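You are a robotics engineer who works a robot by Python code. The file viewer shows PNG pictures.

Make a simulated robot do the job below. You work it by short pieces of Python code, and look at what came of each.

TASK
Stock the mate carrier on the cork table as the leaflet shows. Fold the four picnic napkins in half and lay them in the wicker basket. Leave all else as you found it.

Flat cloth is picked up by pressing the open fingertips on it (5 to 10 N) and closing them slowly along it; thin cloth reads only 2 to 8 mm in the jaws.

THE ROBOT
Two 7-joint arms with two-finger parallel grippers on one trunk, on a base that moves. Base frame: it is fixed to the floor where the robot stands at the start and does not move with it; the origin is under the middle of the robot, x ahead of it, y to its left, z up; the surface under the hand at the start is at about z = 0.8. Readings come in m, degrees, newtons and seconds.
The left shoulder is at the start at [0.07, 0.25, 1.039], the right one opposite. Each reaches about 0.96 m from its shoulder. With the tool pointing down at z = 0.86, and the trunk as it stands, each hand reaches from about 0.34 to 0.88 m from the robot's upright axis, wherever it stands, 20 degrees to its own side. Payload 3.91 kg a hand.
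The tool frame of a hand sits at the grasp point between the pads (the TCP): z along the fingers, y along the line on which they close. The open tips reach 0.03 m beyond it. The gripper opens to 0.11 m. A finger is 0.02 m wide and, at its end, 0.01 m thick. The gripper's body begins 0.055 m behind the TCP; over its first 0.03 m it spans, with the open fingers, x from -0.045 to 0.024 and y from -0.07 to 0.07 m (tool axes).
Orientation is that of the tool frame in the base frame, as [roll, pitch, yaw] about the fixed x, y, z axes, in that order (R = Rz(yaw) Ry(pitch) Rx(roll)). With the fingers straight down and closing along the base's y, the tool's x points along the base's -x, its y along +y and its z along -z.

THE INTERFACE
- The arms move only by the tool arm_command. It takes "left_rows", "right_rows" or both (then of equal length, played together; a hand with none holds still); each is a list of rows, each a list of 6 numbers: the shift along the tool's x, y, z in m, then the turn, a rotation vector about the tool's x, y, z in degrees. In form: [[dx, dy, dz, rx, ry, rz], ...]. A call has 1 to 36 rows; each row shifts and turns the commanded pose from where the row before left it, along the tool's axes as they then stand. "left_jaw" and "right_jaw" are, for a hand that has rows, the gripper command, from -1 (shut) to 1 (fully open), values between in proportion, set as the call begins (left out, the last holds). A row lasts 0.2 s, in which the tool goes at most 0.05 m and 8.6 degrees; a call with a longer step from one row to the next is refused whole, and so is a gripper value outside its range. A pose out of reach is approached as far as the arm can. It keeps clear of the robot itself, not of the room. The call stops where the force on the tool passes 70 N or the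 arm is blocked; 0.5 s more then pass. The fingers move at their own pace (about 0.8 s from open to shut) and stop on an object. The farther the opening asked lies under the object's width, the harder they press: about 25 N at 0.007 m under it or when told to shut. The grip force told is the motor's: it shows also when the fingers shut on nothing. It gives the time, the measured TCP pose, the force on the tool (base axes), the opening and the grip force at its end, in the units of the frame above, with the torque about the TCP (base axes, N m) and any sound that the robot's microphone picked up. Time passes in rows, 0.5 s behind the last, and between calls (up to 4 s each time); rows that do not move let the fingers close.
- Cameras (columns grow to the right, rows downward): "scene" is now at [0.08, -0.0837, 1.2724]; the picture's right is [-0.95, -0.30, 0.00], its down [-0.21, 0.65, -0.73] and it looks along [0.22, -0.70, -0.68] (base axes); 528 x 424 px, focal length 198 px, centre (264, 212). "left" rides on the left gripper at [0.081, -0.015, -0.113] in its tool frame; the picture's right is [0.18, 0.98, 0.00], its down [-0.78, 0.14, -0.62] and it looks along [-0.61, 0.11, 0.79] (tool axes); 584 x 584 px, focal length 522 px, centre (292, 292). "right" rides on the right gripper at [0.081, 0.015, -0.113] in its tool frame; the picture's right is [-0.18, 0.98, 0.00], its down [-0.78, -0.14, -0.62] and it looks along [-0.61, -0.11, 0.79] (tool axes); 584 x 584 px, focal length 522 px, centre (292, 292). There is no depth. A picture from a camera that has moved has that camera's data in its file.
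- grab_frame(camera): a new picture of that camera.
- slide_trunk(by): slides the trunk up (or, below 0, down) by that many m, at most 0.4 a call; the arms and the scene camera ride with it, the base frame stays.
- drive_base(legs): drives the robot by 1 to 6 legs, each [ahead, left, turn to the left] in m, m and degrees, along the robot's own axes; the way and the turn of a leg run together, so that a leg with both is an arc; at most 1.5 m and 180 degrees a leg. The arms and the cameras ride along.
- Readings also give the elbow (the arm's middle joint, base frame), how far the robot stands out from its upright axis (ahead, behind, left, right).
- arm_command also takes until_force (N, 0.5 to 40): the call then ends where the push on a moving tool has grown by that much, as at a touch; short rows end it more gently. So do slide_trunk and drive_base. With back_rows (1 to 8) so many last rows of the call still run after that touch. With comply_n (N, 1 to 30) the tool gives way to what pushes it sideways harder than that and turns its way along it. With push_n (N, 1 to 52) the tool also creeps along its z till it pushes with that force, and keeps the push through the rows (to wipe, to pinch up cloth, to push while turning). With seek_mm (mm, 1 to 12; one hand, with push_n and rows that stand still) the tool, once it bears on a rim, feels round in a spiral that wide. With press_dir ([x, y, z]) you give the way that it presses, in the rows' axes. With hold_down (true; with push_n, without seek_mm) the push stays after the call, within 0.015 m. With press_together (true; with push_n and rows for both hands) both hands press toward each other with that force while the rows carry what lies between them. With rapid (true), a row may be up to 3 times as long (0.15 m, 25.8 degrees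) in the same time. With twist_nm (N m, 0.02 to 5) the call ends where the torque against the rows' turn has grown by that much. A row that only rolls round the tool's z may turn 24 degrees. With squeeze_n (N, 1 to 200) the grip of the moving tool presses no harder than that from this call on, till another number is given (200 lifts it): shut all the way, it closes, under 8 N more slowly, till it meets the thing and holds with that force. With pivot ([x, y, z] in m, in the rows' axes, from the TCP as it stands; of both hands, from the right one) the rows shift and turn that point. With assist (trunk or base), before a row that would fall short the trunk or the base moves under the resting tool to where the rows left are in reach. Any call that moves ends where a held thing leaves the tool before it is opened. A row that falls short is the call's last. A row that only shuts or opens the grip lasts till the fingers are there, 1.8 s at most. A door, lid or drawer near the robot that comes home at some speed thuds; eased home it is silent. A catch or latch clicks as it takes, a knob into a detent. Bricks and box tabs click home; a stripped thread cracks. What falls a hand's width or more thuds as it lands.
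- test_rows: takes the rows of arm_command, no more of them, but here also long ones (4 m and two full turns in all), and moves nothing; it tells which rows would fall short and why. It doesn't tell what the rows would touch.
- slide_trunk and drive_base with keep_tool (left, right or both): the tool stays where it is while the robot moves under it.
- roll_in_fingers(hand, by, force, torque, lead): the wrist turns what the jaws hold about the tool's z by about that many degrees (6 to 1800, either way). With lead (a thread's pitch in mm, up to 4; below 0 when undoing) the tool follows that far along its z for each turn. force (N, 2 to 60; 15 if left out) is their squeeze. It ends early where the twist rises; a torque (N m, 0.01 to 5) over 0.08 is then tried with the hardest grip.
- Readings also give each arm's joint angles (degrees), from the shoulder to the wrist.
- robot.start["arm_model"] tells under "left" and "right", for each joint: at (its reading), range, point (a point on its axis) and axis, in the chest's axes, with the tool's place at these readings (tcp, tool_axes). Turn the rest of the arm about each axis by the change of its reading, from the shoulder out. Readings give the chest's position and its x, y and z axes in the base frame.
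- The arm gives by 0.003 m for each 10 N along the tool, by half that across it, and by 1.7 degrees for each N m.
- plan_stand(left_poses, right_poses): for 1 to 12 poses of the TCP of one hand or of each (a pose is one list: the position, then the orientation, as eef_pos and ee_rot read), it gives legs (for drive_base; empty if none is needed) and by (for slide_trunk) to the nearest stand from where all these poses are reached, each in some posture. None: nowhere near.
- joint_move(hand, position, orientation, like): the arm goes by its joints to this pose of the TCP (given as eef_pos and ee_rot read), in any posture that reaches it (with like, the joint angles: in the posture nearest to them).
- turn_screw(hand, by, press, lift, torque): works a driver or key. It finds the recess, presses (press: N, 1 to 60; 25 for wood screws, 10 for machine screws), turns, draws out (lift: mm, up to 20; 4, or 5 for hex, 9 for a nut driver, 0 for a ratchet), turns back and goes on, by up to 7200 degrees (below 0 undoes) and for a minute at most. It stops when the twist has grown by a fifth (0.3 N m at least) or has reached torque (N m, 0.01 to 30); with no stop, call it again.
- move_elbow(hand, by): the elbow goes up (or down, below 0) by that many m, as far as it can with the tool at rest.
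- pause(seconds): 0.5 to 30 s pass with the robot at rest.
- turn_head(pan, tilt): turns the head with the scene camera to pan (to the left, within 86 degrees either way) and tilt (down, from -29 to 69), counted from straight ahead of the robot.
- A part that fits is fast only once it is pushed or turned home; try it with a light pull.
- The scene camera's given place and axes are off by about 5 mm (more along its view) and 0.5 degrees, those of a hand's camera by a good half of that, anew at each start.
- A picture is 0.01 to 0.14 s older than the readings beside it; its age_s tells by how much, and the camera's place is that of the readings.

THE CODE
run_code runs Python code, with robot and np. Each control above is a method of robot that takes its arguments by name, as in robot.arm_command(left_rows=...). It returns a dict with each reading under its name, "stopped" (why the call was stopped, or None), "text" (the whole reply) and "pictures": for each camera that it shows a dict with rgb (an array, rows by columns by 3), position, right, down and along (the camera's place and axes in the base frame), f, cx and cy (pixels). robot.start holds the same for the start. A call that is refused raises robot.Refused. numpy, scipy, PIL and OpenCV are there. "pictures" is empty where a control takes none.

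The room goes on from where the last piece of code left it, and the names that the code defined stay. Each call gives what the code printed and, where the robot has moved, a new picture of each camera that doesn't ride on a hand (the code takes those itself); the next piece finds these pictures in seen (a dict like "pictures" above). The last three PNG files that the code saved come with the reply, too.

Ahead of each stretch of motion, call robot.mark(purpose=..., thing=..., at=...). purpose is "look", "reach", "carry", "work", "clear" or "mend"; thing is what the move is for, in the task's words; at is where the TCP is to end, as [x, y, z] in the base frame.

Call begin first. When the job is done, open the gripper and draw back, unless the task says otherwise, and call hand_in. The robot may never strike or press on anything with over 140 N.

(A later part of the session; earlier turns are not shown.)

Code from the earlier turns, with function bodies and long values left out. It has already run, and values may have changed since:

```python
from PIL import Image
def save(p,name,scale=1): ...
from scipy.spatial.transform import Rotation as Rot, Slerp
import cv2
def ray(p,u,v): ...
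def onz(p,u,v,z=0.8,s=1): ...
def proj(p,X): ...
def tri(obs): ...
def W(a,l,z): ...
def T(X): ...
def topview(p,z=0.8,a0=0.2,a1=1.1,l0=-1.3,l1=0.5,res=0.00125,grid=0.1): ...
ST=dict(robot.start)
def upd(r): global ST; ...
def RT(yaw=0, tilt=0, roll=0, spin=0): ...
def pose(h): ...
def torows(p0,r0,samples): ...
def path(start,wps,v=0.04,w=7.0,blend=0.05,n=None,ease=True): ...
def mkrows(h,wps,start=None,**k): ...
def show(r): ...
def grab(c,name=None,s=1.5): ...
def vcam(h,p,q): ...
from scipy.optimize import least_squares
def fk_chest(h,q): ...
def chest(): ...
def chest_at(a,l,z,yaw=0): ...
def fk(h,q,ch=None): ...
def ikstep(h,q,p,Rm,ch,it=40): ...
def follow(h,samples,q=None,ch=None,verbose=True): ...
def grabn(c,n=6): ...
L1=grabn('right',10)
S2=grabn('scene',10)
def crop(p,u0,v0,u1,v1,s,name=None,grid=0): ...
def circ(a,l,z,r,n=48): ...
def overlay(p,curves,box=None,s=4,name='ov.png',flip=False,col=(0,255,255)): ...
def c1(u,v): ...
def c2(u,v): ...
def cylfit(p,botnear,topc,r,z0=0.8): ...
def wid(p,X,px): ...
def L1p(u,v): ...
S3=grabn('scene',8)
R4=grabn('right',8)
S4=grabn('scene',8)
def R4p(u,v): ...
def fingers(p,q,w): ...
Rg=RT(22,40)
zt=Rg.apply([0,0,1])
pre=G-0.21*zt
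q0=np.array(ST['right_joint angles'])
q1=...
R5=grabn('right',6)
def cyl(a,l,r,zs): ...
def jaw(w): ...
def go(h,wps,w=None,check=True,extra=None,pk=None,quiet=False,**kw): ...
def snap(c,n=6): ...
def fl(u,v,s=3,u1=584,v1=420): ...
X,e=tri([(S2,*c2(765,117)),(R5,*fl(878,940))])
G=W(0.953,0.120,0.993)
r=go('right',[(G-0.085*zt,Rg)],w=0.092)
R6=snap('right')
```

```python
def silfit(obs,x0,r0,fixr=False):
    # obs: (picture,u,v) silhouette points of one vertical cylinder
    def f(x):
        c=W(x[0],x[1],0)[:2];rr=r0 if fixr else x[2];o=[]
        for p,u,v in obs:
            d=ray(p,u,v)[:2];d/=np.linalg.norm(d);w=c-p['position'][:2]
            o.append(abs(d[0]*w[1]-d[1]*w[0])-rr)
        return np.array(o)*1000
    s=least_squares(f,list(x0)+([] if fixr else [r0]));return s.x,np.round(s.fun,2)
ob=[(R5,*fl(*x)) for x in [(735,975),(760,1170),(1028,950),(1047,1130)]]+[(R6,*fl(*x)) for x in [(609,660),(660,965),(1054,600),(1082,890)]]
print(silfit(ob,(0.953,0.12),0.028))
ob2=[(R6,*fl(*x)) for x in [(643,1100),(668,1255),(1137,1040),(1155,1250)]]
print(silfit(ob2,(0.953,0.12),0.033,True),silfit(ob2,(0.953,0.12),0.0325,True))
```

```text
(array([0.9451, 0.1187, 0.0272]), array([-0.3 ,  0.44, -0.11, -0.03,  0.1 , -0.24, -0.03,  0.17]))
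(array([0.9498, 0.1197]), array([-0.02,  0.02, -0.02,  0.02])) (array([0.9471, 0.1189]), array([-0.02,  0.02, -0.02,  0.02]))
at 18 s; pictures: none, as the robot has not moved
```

```python
G=W(0.948,0.1194,1.003)
robot.mark(purpose="reach",thing="the thermos",at=list(G))
r=go('right',[(G,Rg)],pk=dict(v=0.03),quiet=True)
print(r['stopped'],ST['right_wrist_force'],T(pose('right')[0]))
R7=snap('right',4)
Z=[[0,0,0,0,0,0]]
def grip(h,w=0,n=1,**kw):
    r=upd(robot.arm_command(**{h+'_rows':Z*n,h+'_jaw':jaw(w)},**kw));show(r);return r
r=grip('right');print(ST['right_ft_torque'])
R8=snap('right',4);GP=pose('right')
ov=[overlay(p,cyl(0.948,0.1194,0.0328,[0.8,0.963])+cyl(0.948,0.1194,0.0277,[1.026]),(0,0,584,420),2,None,flip=True) for p in (R7,R8)]
Image.fromarray(np.vstack(ov)).save('ov.png')
```

```text
None [0.2, 0.5, 0.1] [0.9483 0.1205 1.0031]
stopped: None
left T [0.3583 0.5619 1.1495] zax [-0.  0. -1.] yax [-0.571  0.821  0.   ] F [0.2, -0.2, 0.4] w 0.1101 g 0.1 q [99.7, 64.2, -86.7, 105.0, 97.1, -100.4, 53.2] elb [0.002 0.655 1.273]
right T [0.9484 0.1204 1.0031] zax [ 0.597  0.242 -0.765] yax [-0.376  0.927  0.   ] F [0.7, 0.7, -0.1] w 0.0552 g 24.6 q [85.9, 22.2, -97.6, 44.8, 72.3, -45.0, 34.0] elb [ 0.561 -0.176  1.209]
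  > right joints allow a turn about the tool's z of: [140.0, -200.0]
t 20.7 base [-0.0029, -0.0027, -0.3] chest [0.0056, 0.001, 1.2387]
[-0.15, -0.07, -0.04]
at 21 s; pictures: scene, ov.png
```

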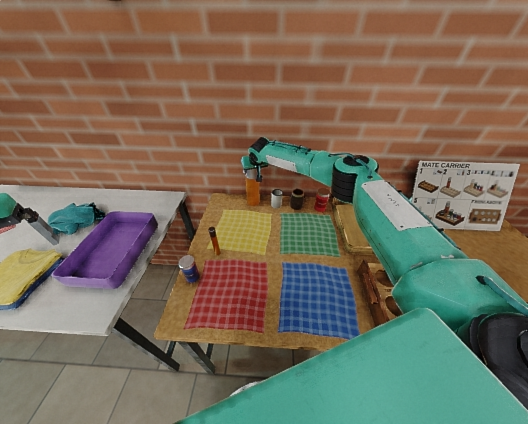

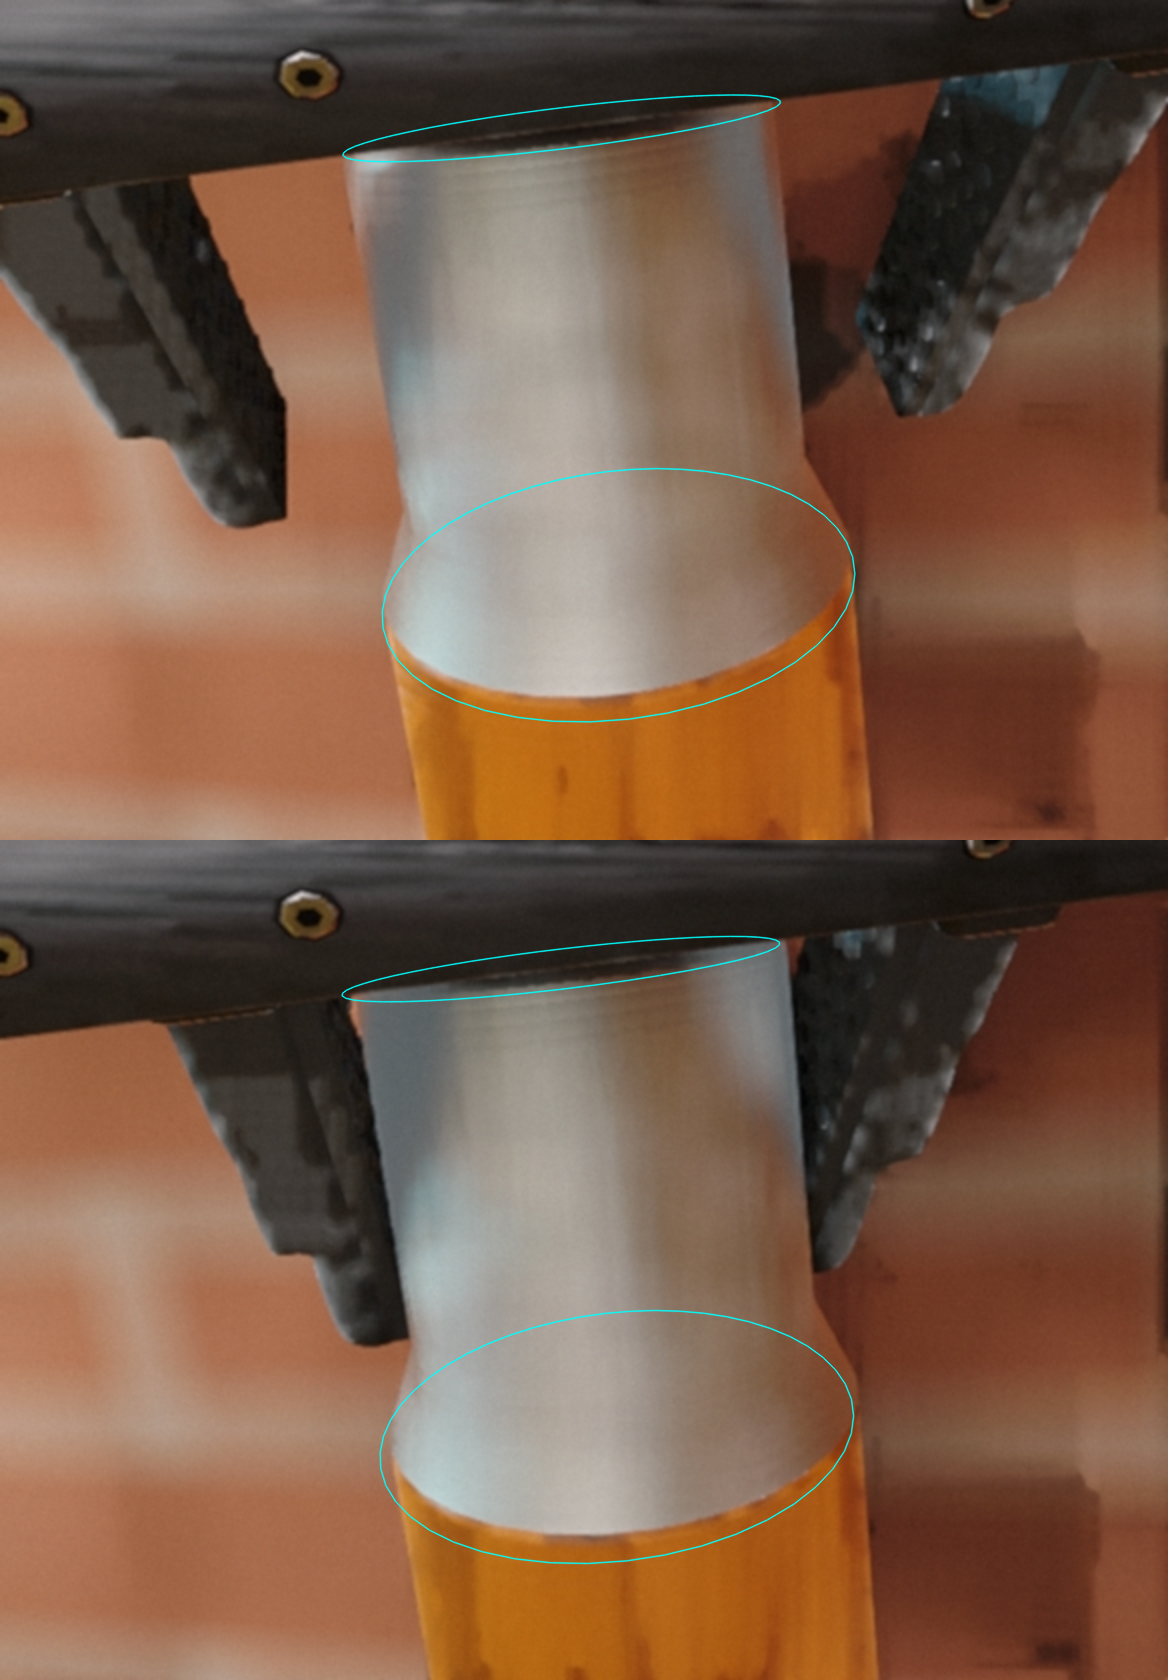

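```python
HO=dict(termo=(0.5067,-0.383,0.0344),yerba=(0.5064,-0.4739,0.0304),azucar=(0.5069,-0.5552,0.0263),masitas=(0.5065,-0.6363,0.0303),mate=(0.4112,-0.3833,0.0366),bomb=(0.411,-0.4538,0.013),v1=(0.411,-0.5117,0.0283),v2=(0.411,-0.580,0.0283),v3=(0.411,-0.649,0.0283))
ZD=0.847
Rp=RT(42,40)
wps=[(G+[0,0,0.045],Rg),(W(0.86,0.075,1.115),RT(24,40)),(W(0.56,-0.30,1.115),RT(39,40)),(W(0.507,-0.381,1.105),Rp),(W(0.507,-0.381,1.065),Rp)]
s=path(pose('right'),wps,v=0.036,blend=0.06);follow('right',s);print(len(s))
robot.mark(purpose="carry",thing="the thermos",at=list(W(0.507,-0.381,1.011)))
r=go('right',wps,pk=dict(v=0.036,blend=0.06));print(ST['right_ft_torque'])
R9=snap('right',6);S9=snap('scene',12)
overlay(R9,cyl(0.507,-0.381,0.0328,[1.028])+cyl(0.507,-0.381,0.028,[1.088]),(0,0,584,420),3,'ov.png',flip=True)
crop(S9,340,180,460,330,10,'c1.png');
```

```text
right [ 105.  131. -101.  129.   98.  -59.  -23.] err 0.0002 elbow [ 0.067 -0.582  1.173]
24
stopped: None
left T [0.3588 0.5605 1.1499] zax [-0.001  0.001 -1.   ] yax [-0.571  0.821  0.002] F [0.2, 0.1, 0.1] w 0.1101 g 0.0 q [99.6, 63.9, -86.8, 104.4, 97.0, -100.3, 53.0] elb [0.005 0.654 1.272]
right T [ 0.507  -0.3817  1.064 ] zax [ 0.476  0.434 -0.765] yax [-0.666  0.746  0.009] F [0.2, 0.3, -3.1] w 0.0552 g 24.8 q [106.8, 131.3, -101.7, 129.7, 97.0, -60.3, -22.5] elb [ 0.066 -0.584  1.163]
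  > right joints allow a turn about the tool's z of: [200.0, -150.0]
t 26.5 base [-0.0029, -0.0027, -0.3] chest [0.0025, -0.0006, 1.2384]
[-0.05, 0.02, -0.01]
at 27 s; pictures: scene, ov.png, c1.png
```

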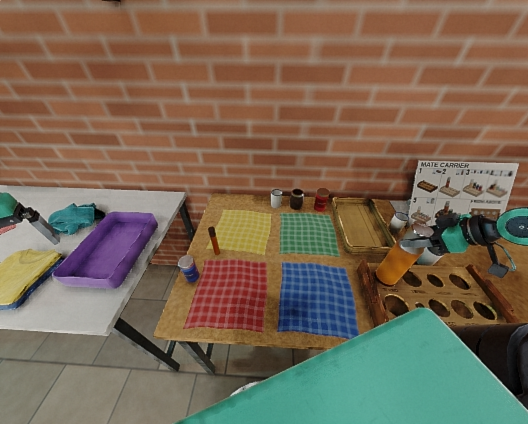

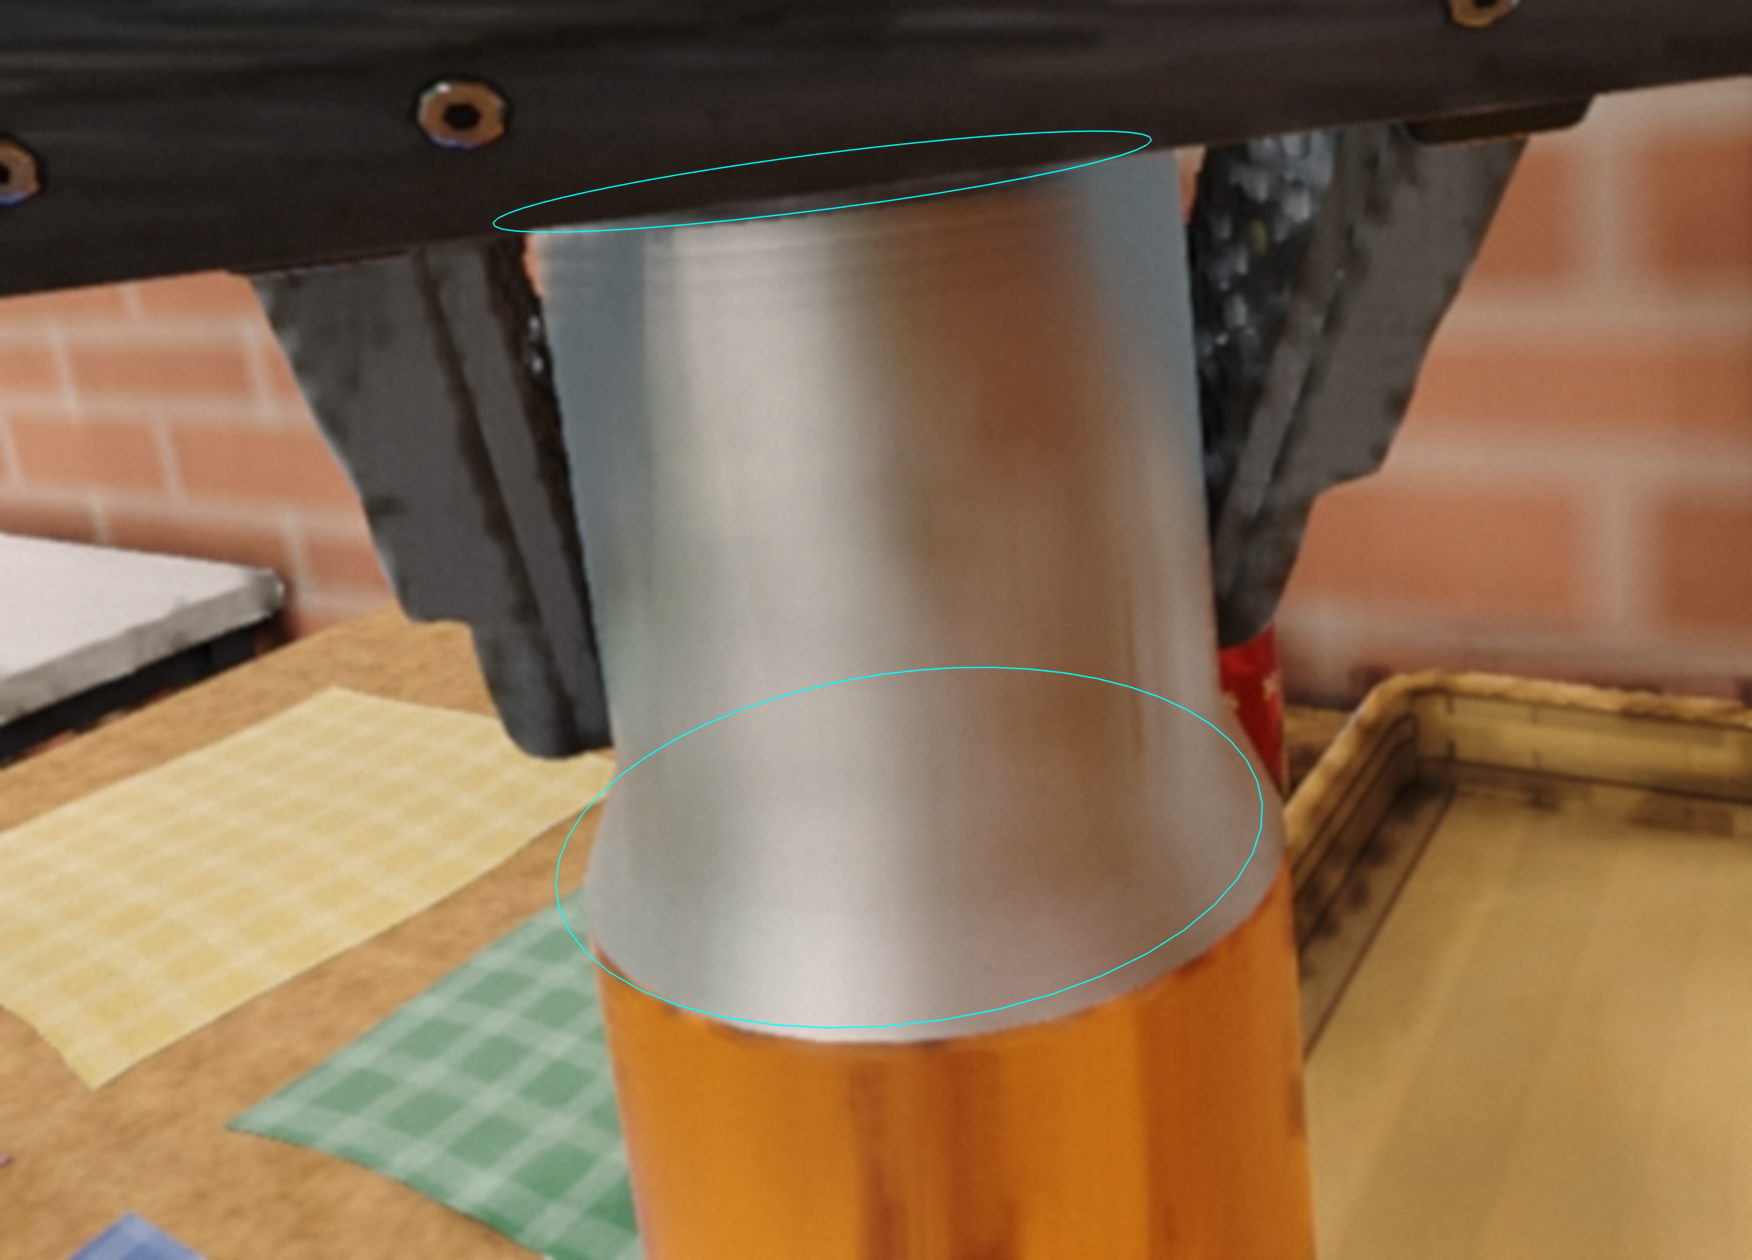

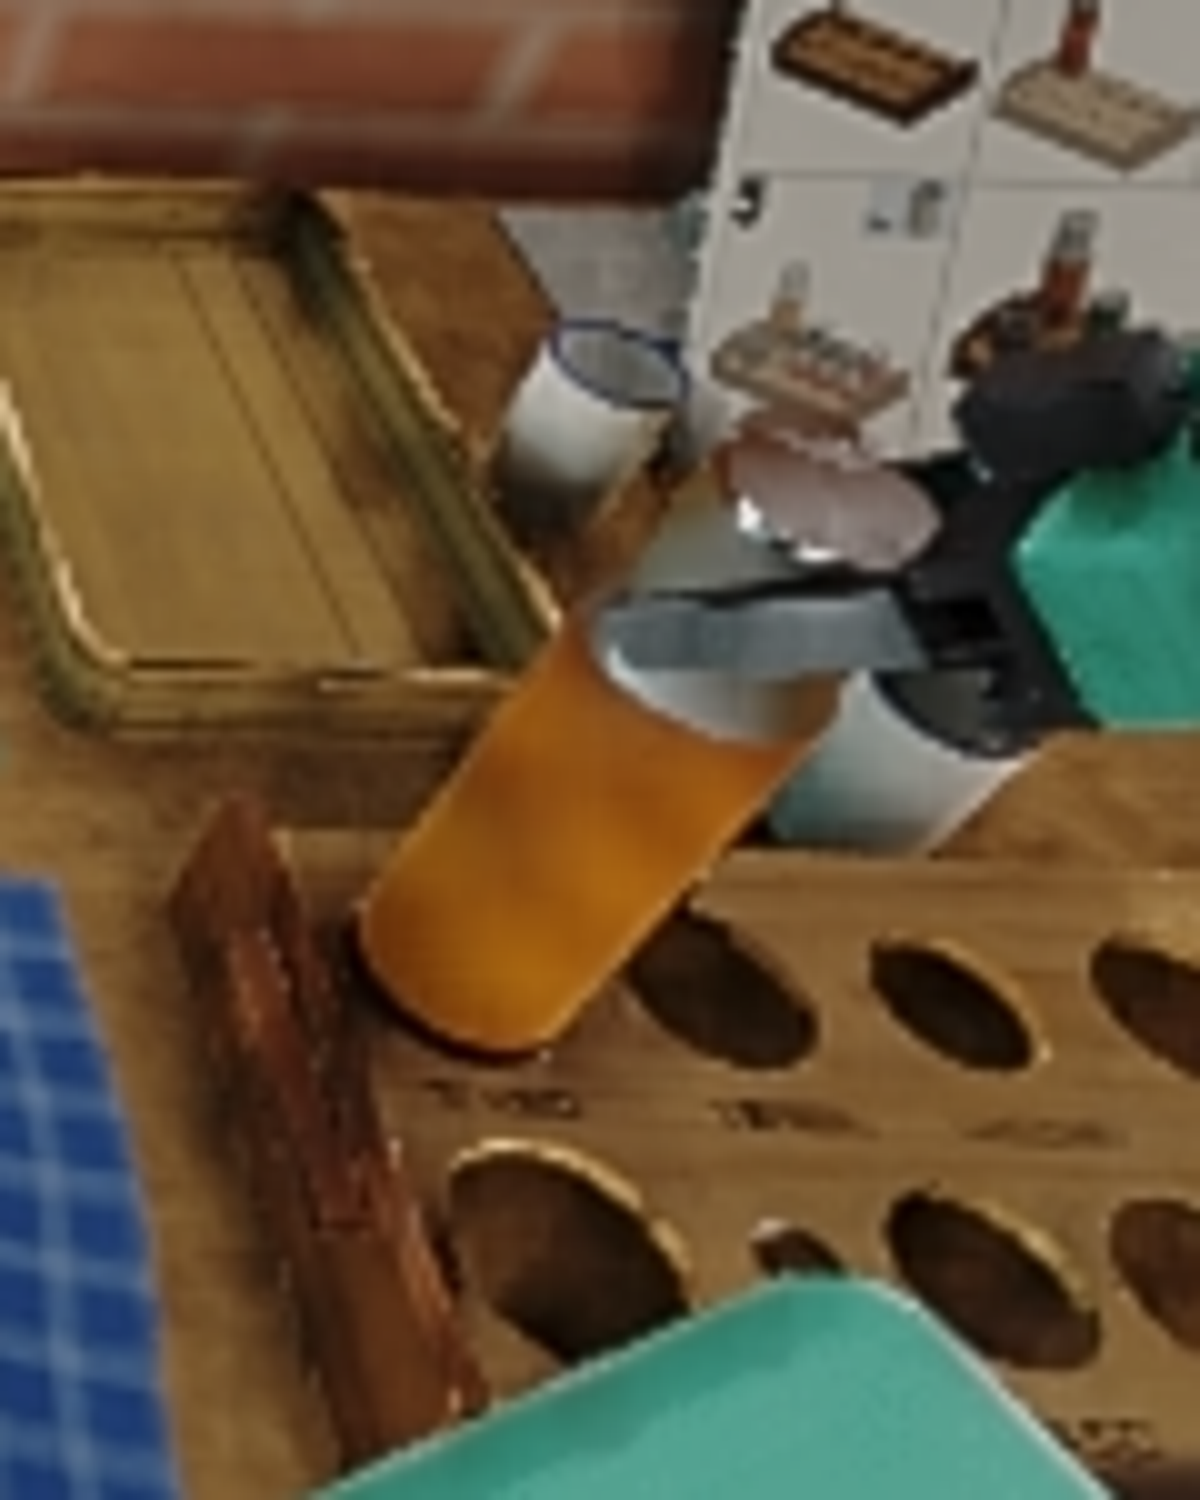

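```python
def tv(p,z,a,l,half=0.06,res=0.0002,circs=(),grid=0.01):
    im=topview(p,z=z,a0=a-half,a1=a+half,l0=l-half,l1=l+half,res=res,grid=grid)
    for (ca,cl,cr) in circs:
        cv2.circle(im,(int((l+half-cl)/res*16),int((a+half-ca)/res*16)),int(cr/res*16),(0,255,255),1,cv2.LINE_AA,4)
    return im
print(S9['position'],S4['position'],S9['along'],S4['along'])
row1=np.hstack([tv(S4,ZD,0.51,-0.38,circs=[(0.511,-0.3735,0.0344)]),tv(S9,ZD,0.51,-0.38,circs=[(0.511,-0.3735,0.0344)]),tv(S9,0.861,0.51,-0.38,circs=[(0.511,-0.3735,0.0328)])])
row2=np.hstack([tv(S4,ZD,0.42,-0.38,circs=[(0.4155,-0.3738,0.0366)]),tv(S9,ZD,0.42,-0.38,circs=[(0.4155,-0.3738,0.0366)]),tv(S9,1.027,0.51,-0.38,circs=[(0.511,-0.3735,0.0328)])])
Image.fromarray(np.vstack([row1,row2])).save('top.png')
ob=[(R9,*fl(*x)) for x in [(548,320),(612,740),(1183,200),(1220,670)]]
print(silfit(ob,(0.507,-0.38),0.028,True),silfit(ob,(0.507,-0.38),0.0285,True))
ob2=[(R9,*fl(*x)) for x in [(594,950),(645,1250),(1287,870),(1316,1250)]]
print(silfit(ob2,(0.507,-0.38),0.033,True),silfit(ob2,(0.507,-0.38),0.0325,True))
ob3=[(S9,340+u/10,180+v/10) for u,v in [(385,880),(540,655),(570,1020),(800,760)]]
print(silfit(ob3,(0.507,-0.38),0.033,True))
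```

```text
[ 0.1339 -0.0302  1.474 ] [ 0.1348 -0.03    1.4741] [ 0.6962 -0.2532 -0.6717] [ 0.6958 -0.2532 -0.6721]
Traceback (most recent call last):
  File "code22", line 9, in <module>
    row2=np.hstack([tv(S4,ZD,0.42,-0.38,circs=[(0.4155,-0.3738,0.0366)]),tv(S9,ZD,0.42,-0.38,circs=[(0.4155,-0.3738,0.0366)]),tv(S9,1.027,0.51,-0.38,circs=[(0.511,-0.3735,0.0328)])])
ValueError: all the input array dimensions except for the concatenation axis must match exactly, but along dimension 0, the array at index 0 has size 600 and the array at index 2 has size 601
at 27 s; pictures: none, as the robot has not moved
```

```python
_tv=tv
def tv(p,z,a,l,half=0.06,res=0.0002,circs=(),grid=0.01):
    n=int(round(2*half/res));return _tv(p,z,a,l,half,res,circs,grid)[:n,:n]
row1=np.hstack([tv(S4,ZD,0.51,-0.38,circs=[(0.511,-0.3735,0.0344)]),tv(S9,ZD,0.51,-0.38,circs=[(0.511,-0.3735,0.0344)]),tv(S9,0.861,0.51,-0.38,circs=[(0.511,-0.3735,0.0328)])])
row2=np.hstack([tv(S4,ZD,0.42,-0.38,circs=[(0.4155,-0.3738,0.0366)]),tv(S9,ZD,0.42,-0.38,circs=[(0.4155,-0.3738,0.0366)]),tv(S9,1.027,0.51,-0.38,circs=[(0.511,-0.3735,0.0328)])])
Image.fromarray(np.vstack([row1,row2])).save('top.png')
ob=[(R9,*fl(*x)) for x in [(548,320),(612,740),(1183,200),(1220,670)]]
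print(silfit(ob,(0.507,-0.38),0.028,True),silfit(ob,(0.507,-0.38),0.0285,True))
ob2=[(R9,*fl(*x)) for x in [(594,950),(645,1250),(1287,870),(1316,1250)]]
print(silfit(ob2,(0.507,-0.38),0.033,True),silfit(ob2,(0.507,-0.38),0.0325,True))
ob3=[(S9,340+u/10,180+v/10) for u,v in [(385,880),(540,655),(570,1020),(800,760)]]
print(silfit(ob3,(0.507,-0.38),0.033,True))
```

```text
(array([ 0.5096, -0.3821]), array([-0.36,  0.36,  0.05, -0.06])) (array([ 0.5116, -0.3807]), array([-0.37,  0.36,  0.05, -0.06]))
(array([ 0.5096, -0.3817]), array([-0.16,  0.16, -0.04,  0.04])) (array([ 0.5079, -0.3829]), array([-0.16,  0.16, -0.04,  0.04]))
(array([ 0.5189, -0.381 ]), array([-0.38,  0.38,  0.24, -0.25]))
at 27 s; pictures: top.png
```

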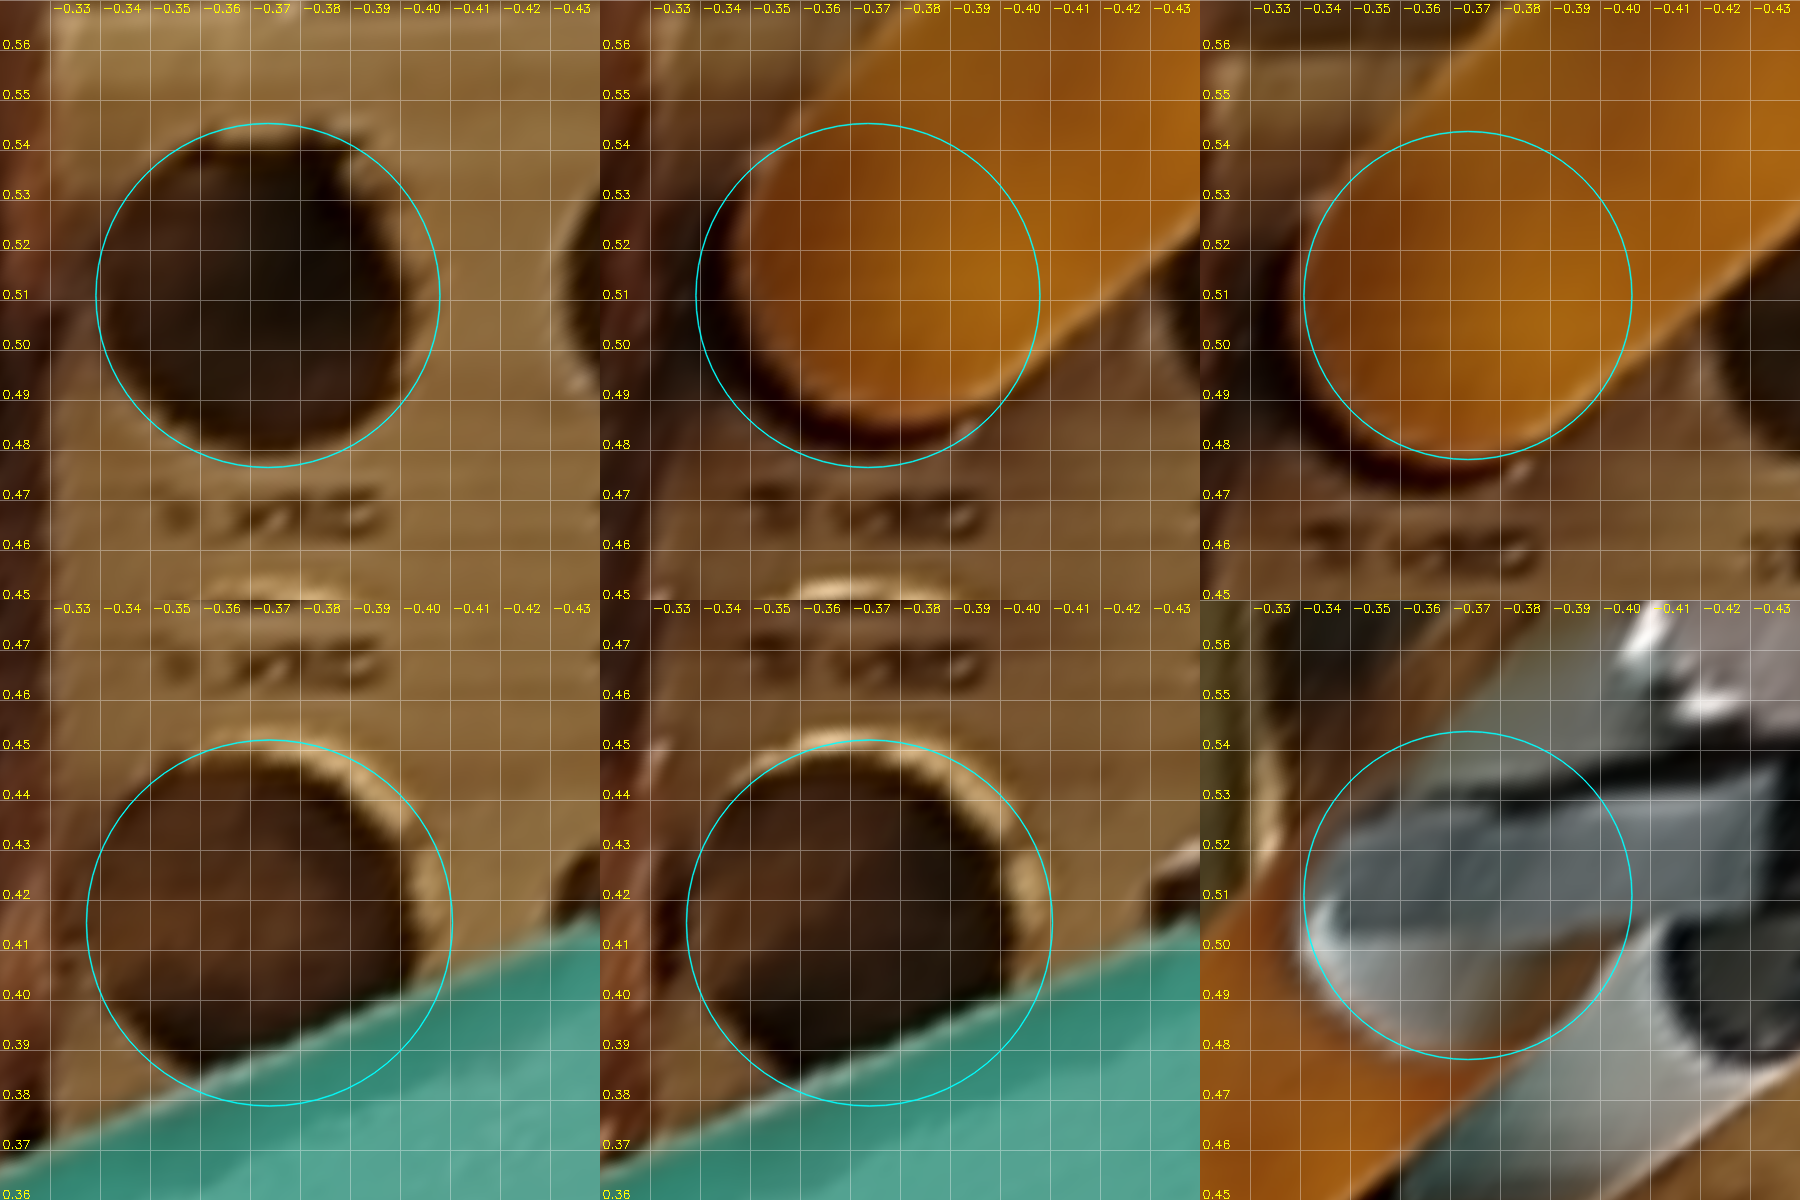

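```python
def shift(h,d,n,**kw):
    p,q=pose(h);d=np.asarray(d,float);st=q.inv().apply(d/n)
    r=upd(robot.arm_command(**{h+'_rows':[[float(x) for x in st]+[0,0,0]]*n},**kw));show(r);print('torque',ST[h+'_ft_torque']);return r
r=shift('right',[0,0,-0.062],13,until_force=4)
S10=snap('scene',6);crop(S10,340,180,460,330,8,'c1.png');
```

```text
stopped: stopped in row 12 (right hand): the force on the tool changed by as much as was asked; the commanded pose now lies on the row's line, as far along as the tool got
left T [0.3591 0.5603 1.1498] zax [-0.001  0.001 -1.   ] yax [-0.571  0.821  0.002] F [0.0, 0.1, 0.1] w 0.1101 g 0.2 q [99.5, 63.8, -86.8, 104.4, 97.0, -100.3, 53.0] elb [0.005 0.654 1.272]
right T [ 0.507  -0.3812  1.0149] zax [ 0.476  0.434 -0.765] yax [-0.666  0.746  0.009] F [0.4, 0.4, -3.4] w 0.0552 g 24.7 q [106.5, 131.8, -110.2, 128.5, 93.1, -53.7, -25.2] elb [ 0.064 -0.583  1.16 ]
  > right joints allow a turn about the tool's z of: [200.0, -140.0]
  > stopped in row 12 (right hand): the force on the tool changed by as much as was asked; the commanded pose now lies on the row's line, as far along as the tool got
t 29.5 base [-0.0029, -0.0027, -0.3] chest [0.0026, -0.0007, 1.2384]
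torque [-0.06, 0.03, -0.01]
at 29 s; pictures: scene, c1.png
```

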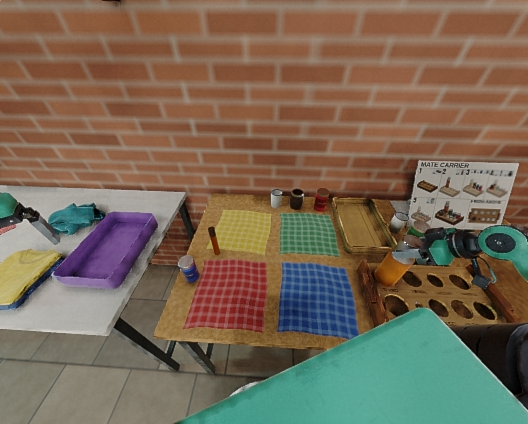

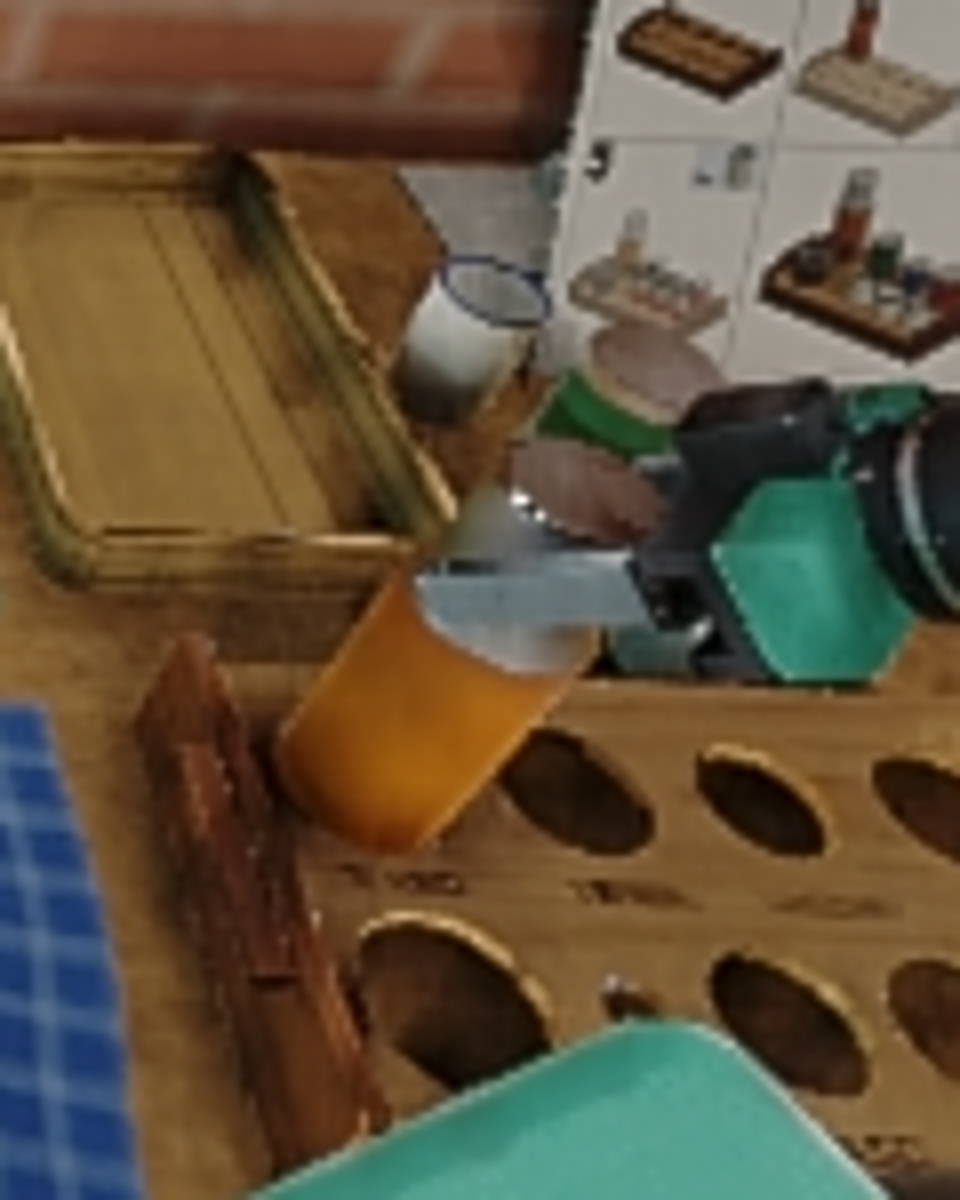

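```python
p,q=pose('right')
r=upd(robot.arm_command(right_rows=[[float(x) for x in q.inv().apply([0,0,-0.002])]+[0,0,0]]));print(ST['right_wrist_force'],T(pose('right')[0]))
p,q=pose('right');zt=q.apply([0,0,1])
robot.mark(purpose="clear",thing="the thermos",at=list(p-0.09*zt))
r=upd(robot.arm_command(right_rows=Z,right_jaw=jaw(0.085)));print(ST['right_gripper_width'])
Rg=RT(85,6);G=W(0.692,-0.568,0.905)
robot.mark(purpose="reach",thing="the green yerba tin",at=list(G))
wps=[(p-0.095*zt,q),(W(0.55,-0.53,1.09),RT(65,22)),(G-0.095*Rg.apply([0,0,1]),Rg)]
follow('right',path(pose('right'),wps))
r=go('right',wps)
R11=snap('right',6)
overlay(R11,cyl(0.692,-0.568,0.029,[0.8,0.918])+cyl(0.61,-0.586,0.028,[0.8,0.881])+cyl(0.785,-0.55,0.028,[0.8,0.881]),(0,0,584,420),3,'ov.png',flip=True);
```

```text
[0.4, 0.6, 1.1] [ 0.5054 -0.381   1.0147]
0.0852
right [  93.   92. -101.   68.   99.  -82.  -87.] err 0.0 elbow [ 0.323 -0.568  1.236]
stopped: None
left T [0.3589 0.5601 1.1503] zax [-0.001  0.001 -1.   ] yax [-0.571  0.821  0.002] F [0.3, -0.3, 0.2] w 0.1101 g 0.1 q [99.9, 63.9, -86.6, 104.5, 97.2, -100.7, 53.1] elb [0.004 0.655 1.27 ]
right T [ 0.6925 -0.5784  0.9966] zax [-0.     0.101 -0.995] yax [-0.997  0.081  0.009] F [0.2, -0.1, -0.1] w 0.0852 g 0.0 q [90.2, 92.4, -97.9, 68.2, 98.8, -82.8, -87.3] elb [ 0.322 -0.569  1.233]
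  > right joints allow a turn about the tool's z of: [260.0, -80.0]
t 34.4 base [-0.0029, -0.0027, -0.3] chest [0.0035, -0.0012, 1.2352]
at 34 s; pictures: scene, ov.png
```

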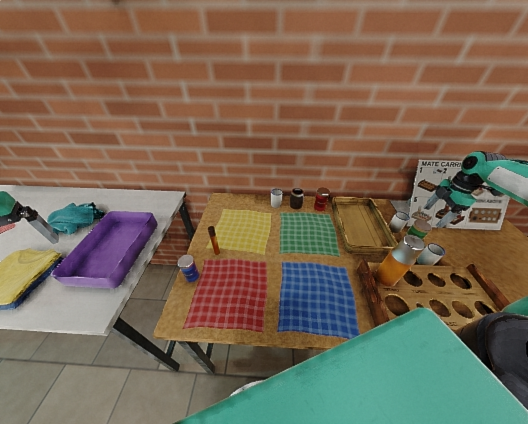

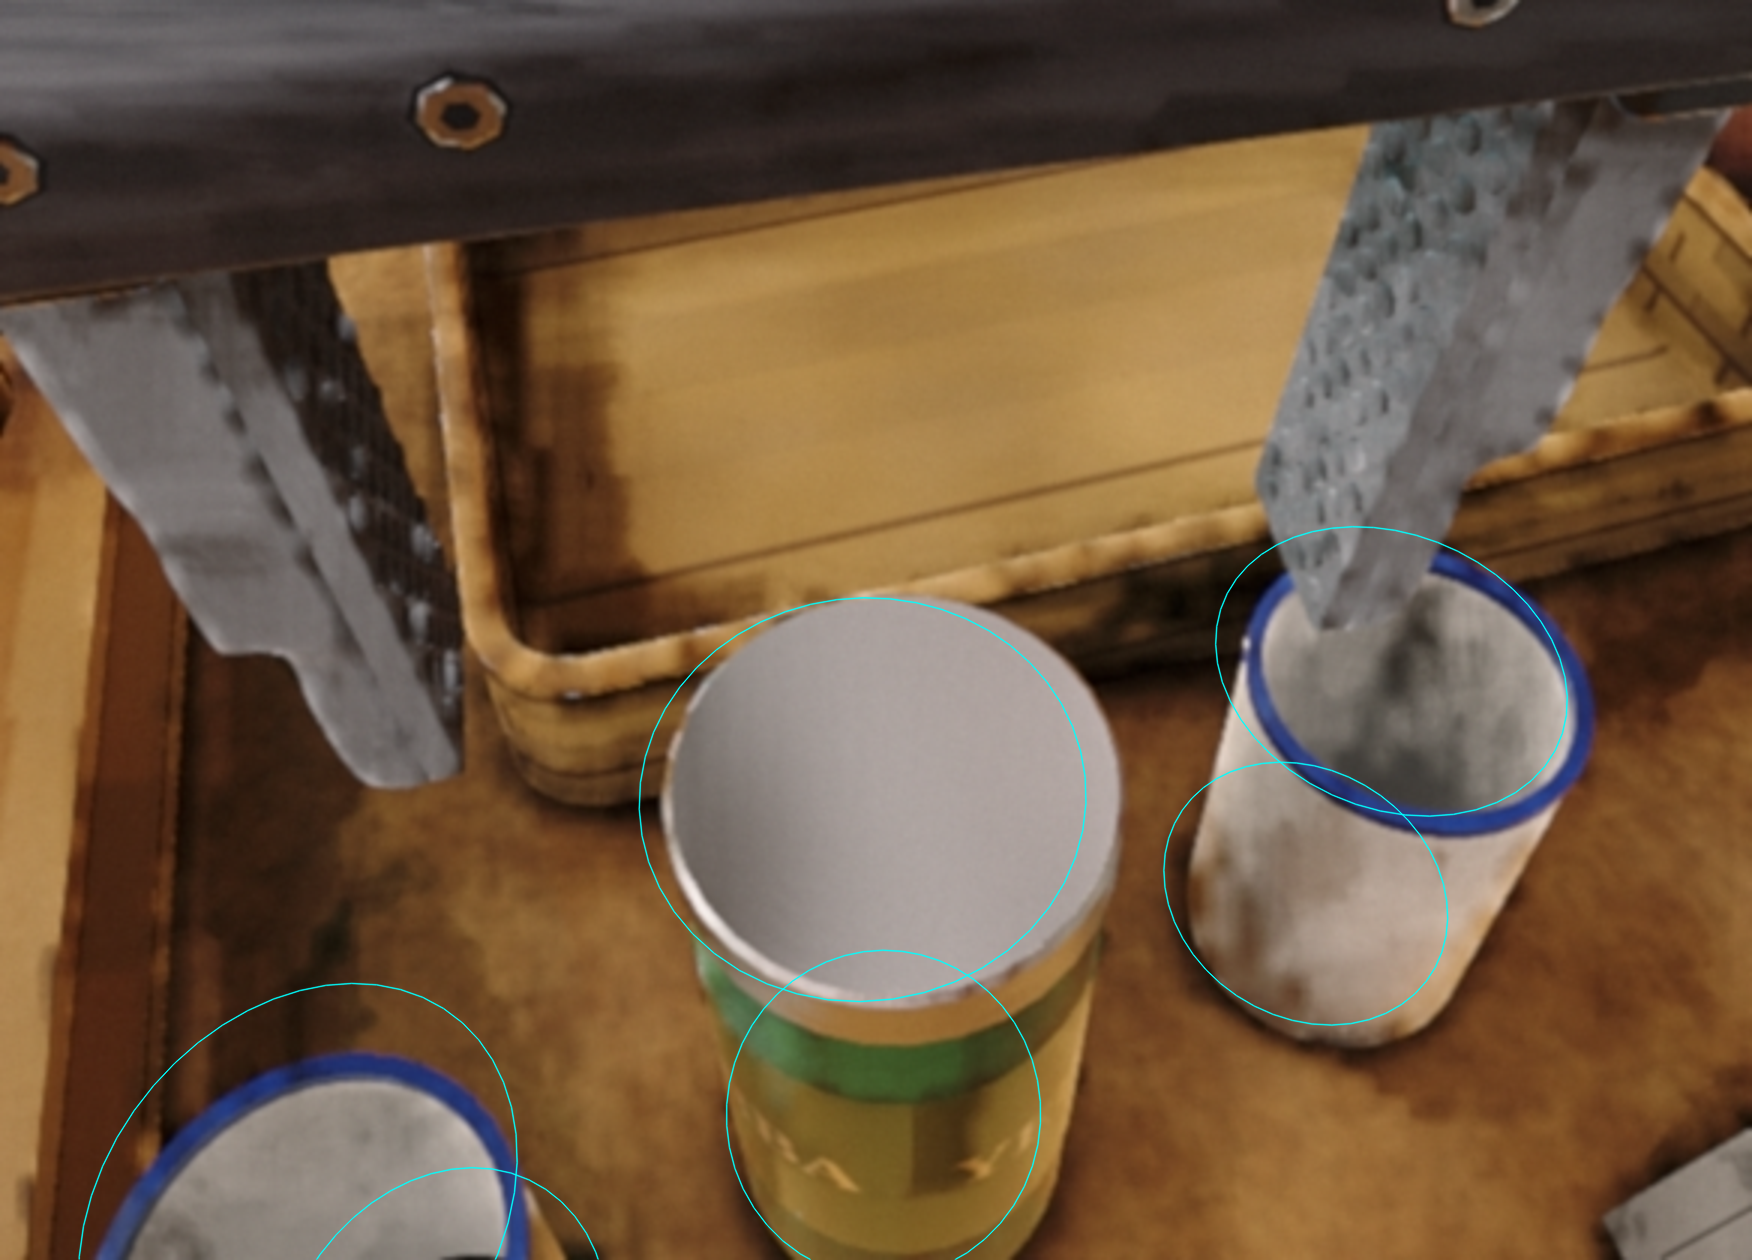

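```python
def circfit(obs,x0,prior=(1,1,1,1),sig=1.0):
    # obs: (picture,u,v) on one level circle; x=(a,l,z,r); prior: sigmas in m
    x0=np.array(x0,float)
    def f(x):
        c=W(x[0],x[1],x[2]);o=[]
        for p,u,v in obs:
            X=onz(p,u,v,x[2]);dd=X-c;n=dd/np.linalg.norm(dd)
            o.append(np.linalg.norm(proj(p,c+n*x[3])-[u,v])*np.sign(np.linalg.norm(dd)-x[3])/sig)
        return np.r_[o,(x-x0)/np.array(prior)]
    s=least_squares(f,x0,x_scale=0.001);return s.x,round(float(np.sqrt(np.mean(s.fun[:-4]**2))),2)
g11=[(R11,*fl(*x)) for x in [(662,810),(690,698),(780,622),(890,595),(1010,622),(1090,695),(1121,790),(1105,880),(1040,962),(890,1008),(750,965),(685,890)]]
gL=[(L1,*L1p(*x)) for x in [(627,1325),(735,1245),(843,1305),(735,1388),(660,1270),(810,1262),(810,1365),(660,1372)]]
print(circfit(g11,(0.695,-0.568,0.918,0.029),(1,1,0.0001,1)),circfit(g11+gL,(0.695,-0.568,0.918,0.029)))
c3=[(R11,*fl(*x)) for x in [(1243,660),(1270,590),(1450,555),(1540,610),(1592,715),(1560,795),(1450,837),(1330,797),(1270,735)]]
c3L=[(L1,*L1p(*x)) for x in [(464,1330),(500,1275),(570,1252),(630,1275),(600,1345),(520,1368)]]
print(circfit(c3,(0.79,-0.55,0.881,0.028),(1,1,0.0001,1)),circfit(c3+c3L,(0.79,-0.55,0.881,0.028)))
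c2o=[(R11,*fl(*x)) for x in [(98,1255),(170,1140),(260,1075),(360,1052),(460,1085),(515,1165),(527,1250)]]
c24=[(R4,*R4p(*x)) for x in [(917,815),(940,772),(995,752),(1045,770),(1059,803),(1035,845),(980,861),(935,848)]]
print(circfit(c2o,(0.61,-0.59,0.881,0.028),(1,1,0.0001,1)),circfit(c24,(0.61,-0.59,0.881,0.028),(1,1,0.0001,1)),circfit(c2o+c24,(0.61,-0.59,0.881,0.028)))
```

```text
(array([ 0.6956, -0.5691,  0.918 ,  0.0298]), 0.45) (array([ 0.6955, -0.5698,  0.9191,  0.0295]), 0.76)
(array([ 0.7874, -0.5544,  0.881 ,  0.0274]), 0.47) (array([ 0.7889, -0.5529,  0.878 ,  0.0279]), 0.65)
(array([ 0.6104, -0.5959,  0.881 ,  0.0278]), 0.2) (array([ 0.6133, -0.5961,  0.881 ,  0.0288]), 0.37) (array([ 0.611 , -0.596 ,  0.8818,  0.0277]), 1.49)
at 34 s; pictures: none, as the robot has not moved
```

```python
def stpose(st,h='right'): return np.array(st[h+'_eef_pos'],float),Rot.from_euler('xyz',st[h+'_ee_rot'],degrees=True)
def camR(p):
    M=np.array([p['right'],p['down'],p['along']]).T;return Rot.from_matrix(M)
for p in (R5,R6,R7,R8,R9,R11):
    pp,q=stpose(p['st']);print(q.inv().apply(p['position']-pp),(q.inv()*camR(p)).as_euler('xyz',degrees=True))
G=W(0.6955,-0.5695,0.905)
robot.mark(purpose="reach",thing="the green yerba tin",at=list(G))
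r=go('right',[(G,Rg)],pk=dict(v=0.03),quiet=True);print(r['stopped'],ST['right_wrist_force'],T(pose('right')[0]))
r=grip('right');print(ST['right_ft_torque'])
R12=snap('right',4)
overlay(R12,cyl(0.6955,-0.5695,0.0296,[0.9185,0.905])+cyl(0.6955,-0.5695,0.0288,[0.8]),(0,0,584,420),3,'ov.png',flip=True);
```

```text
[ 0.0804  0.0135 -0.113 ] [-37.9297  -0.0466 100.3003]
[ 0.0802  0.0135 -0.1134] [-37.9279  -0.0439 100.3069]
[ 0.0804  0.0135 -0.1132] [-37.9163  -0.0672 100.2953]
[ 0.0804  0.0135 -0.1132] [-37.9709  -0.0678 100.311 ]
[ 0.0804  0.0137 -0.1135] [-37.9052  -0.0832 100.2879]
[ 0.0815  0.0142 -0.1133] [-37.983   -0.0071 100.3803]
None [0.4, -0.2, 0.3] [ 0.6963 -0.569   0.9048]
stopped: None
left T [0.359  0.5602 1.1503] zax [-0.001  0.001 -1.   ] yax [-0.571  0.821  0.002] F [0.3, 0.0, -0.1] w 0.1101 g 0.0 q [99.6, 64.0, -86.7, 104.6, 97.0, -100.3, 53.1] elb [0.003 0.655 1.272]
right T [ 0.6959 -0.5693  0.9045] zax [ 0.013  0.107 -0.994] yax [-0.996  0.091 -0.003] F [-0.1, -0.3, 0.1] w 0.057 g 24.8 q [80.8, 88.4, -104.6, 65.3, 106.9, -67.8, -89.3] elb [ 0.346 -0.558  1.229]
  > right joints allow a turn about the tool's z of: [260.0, -80.0]
t 37.7 base [-0.0029, -0.0027, -0.3] chest [0.0036, -0.0014, 1.2386]
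[0.02, 0.01, 0.0]
at 38 s; pictures: scene, ov.png
```

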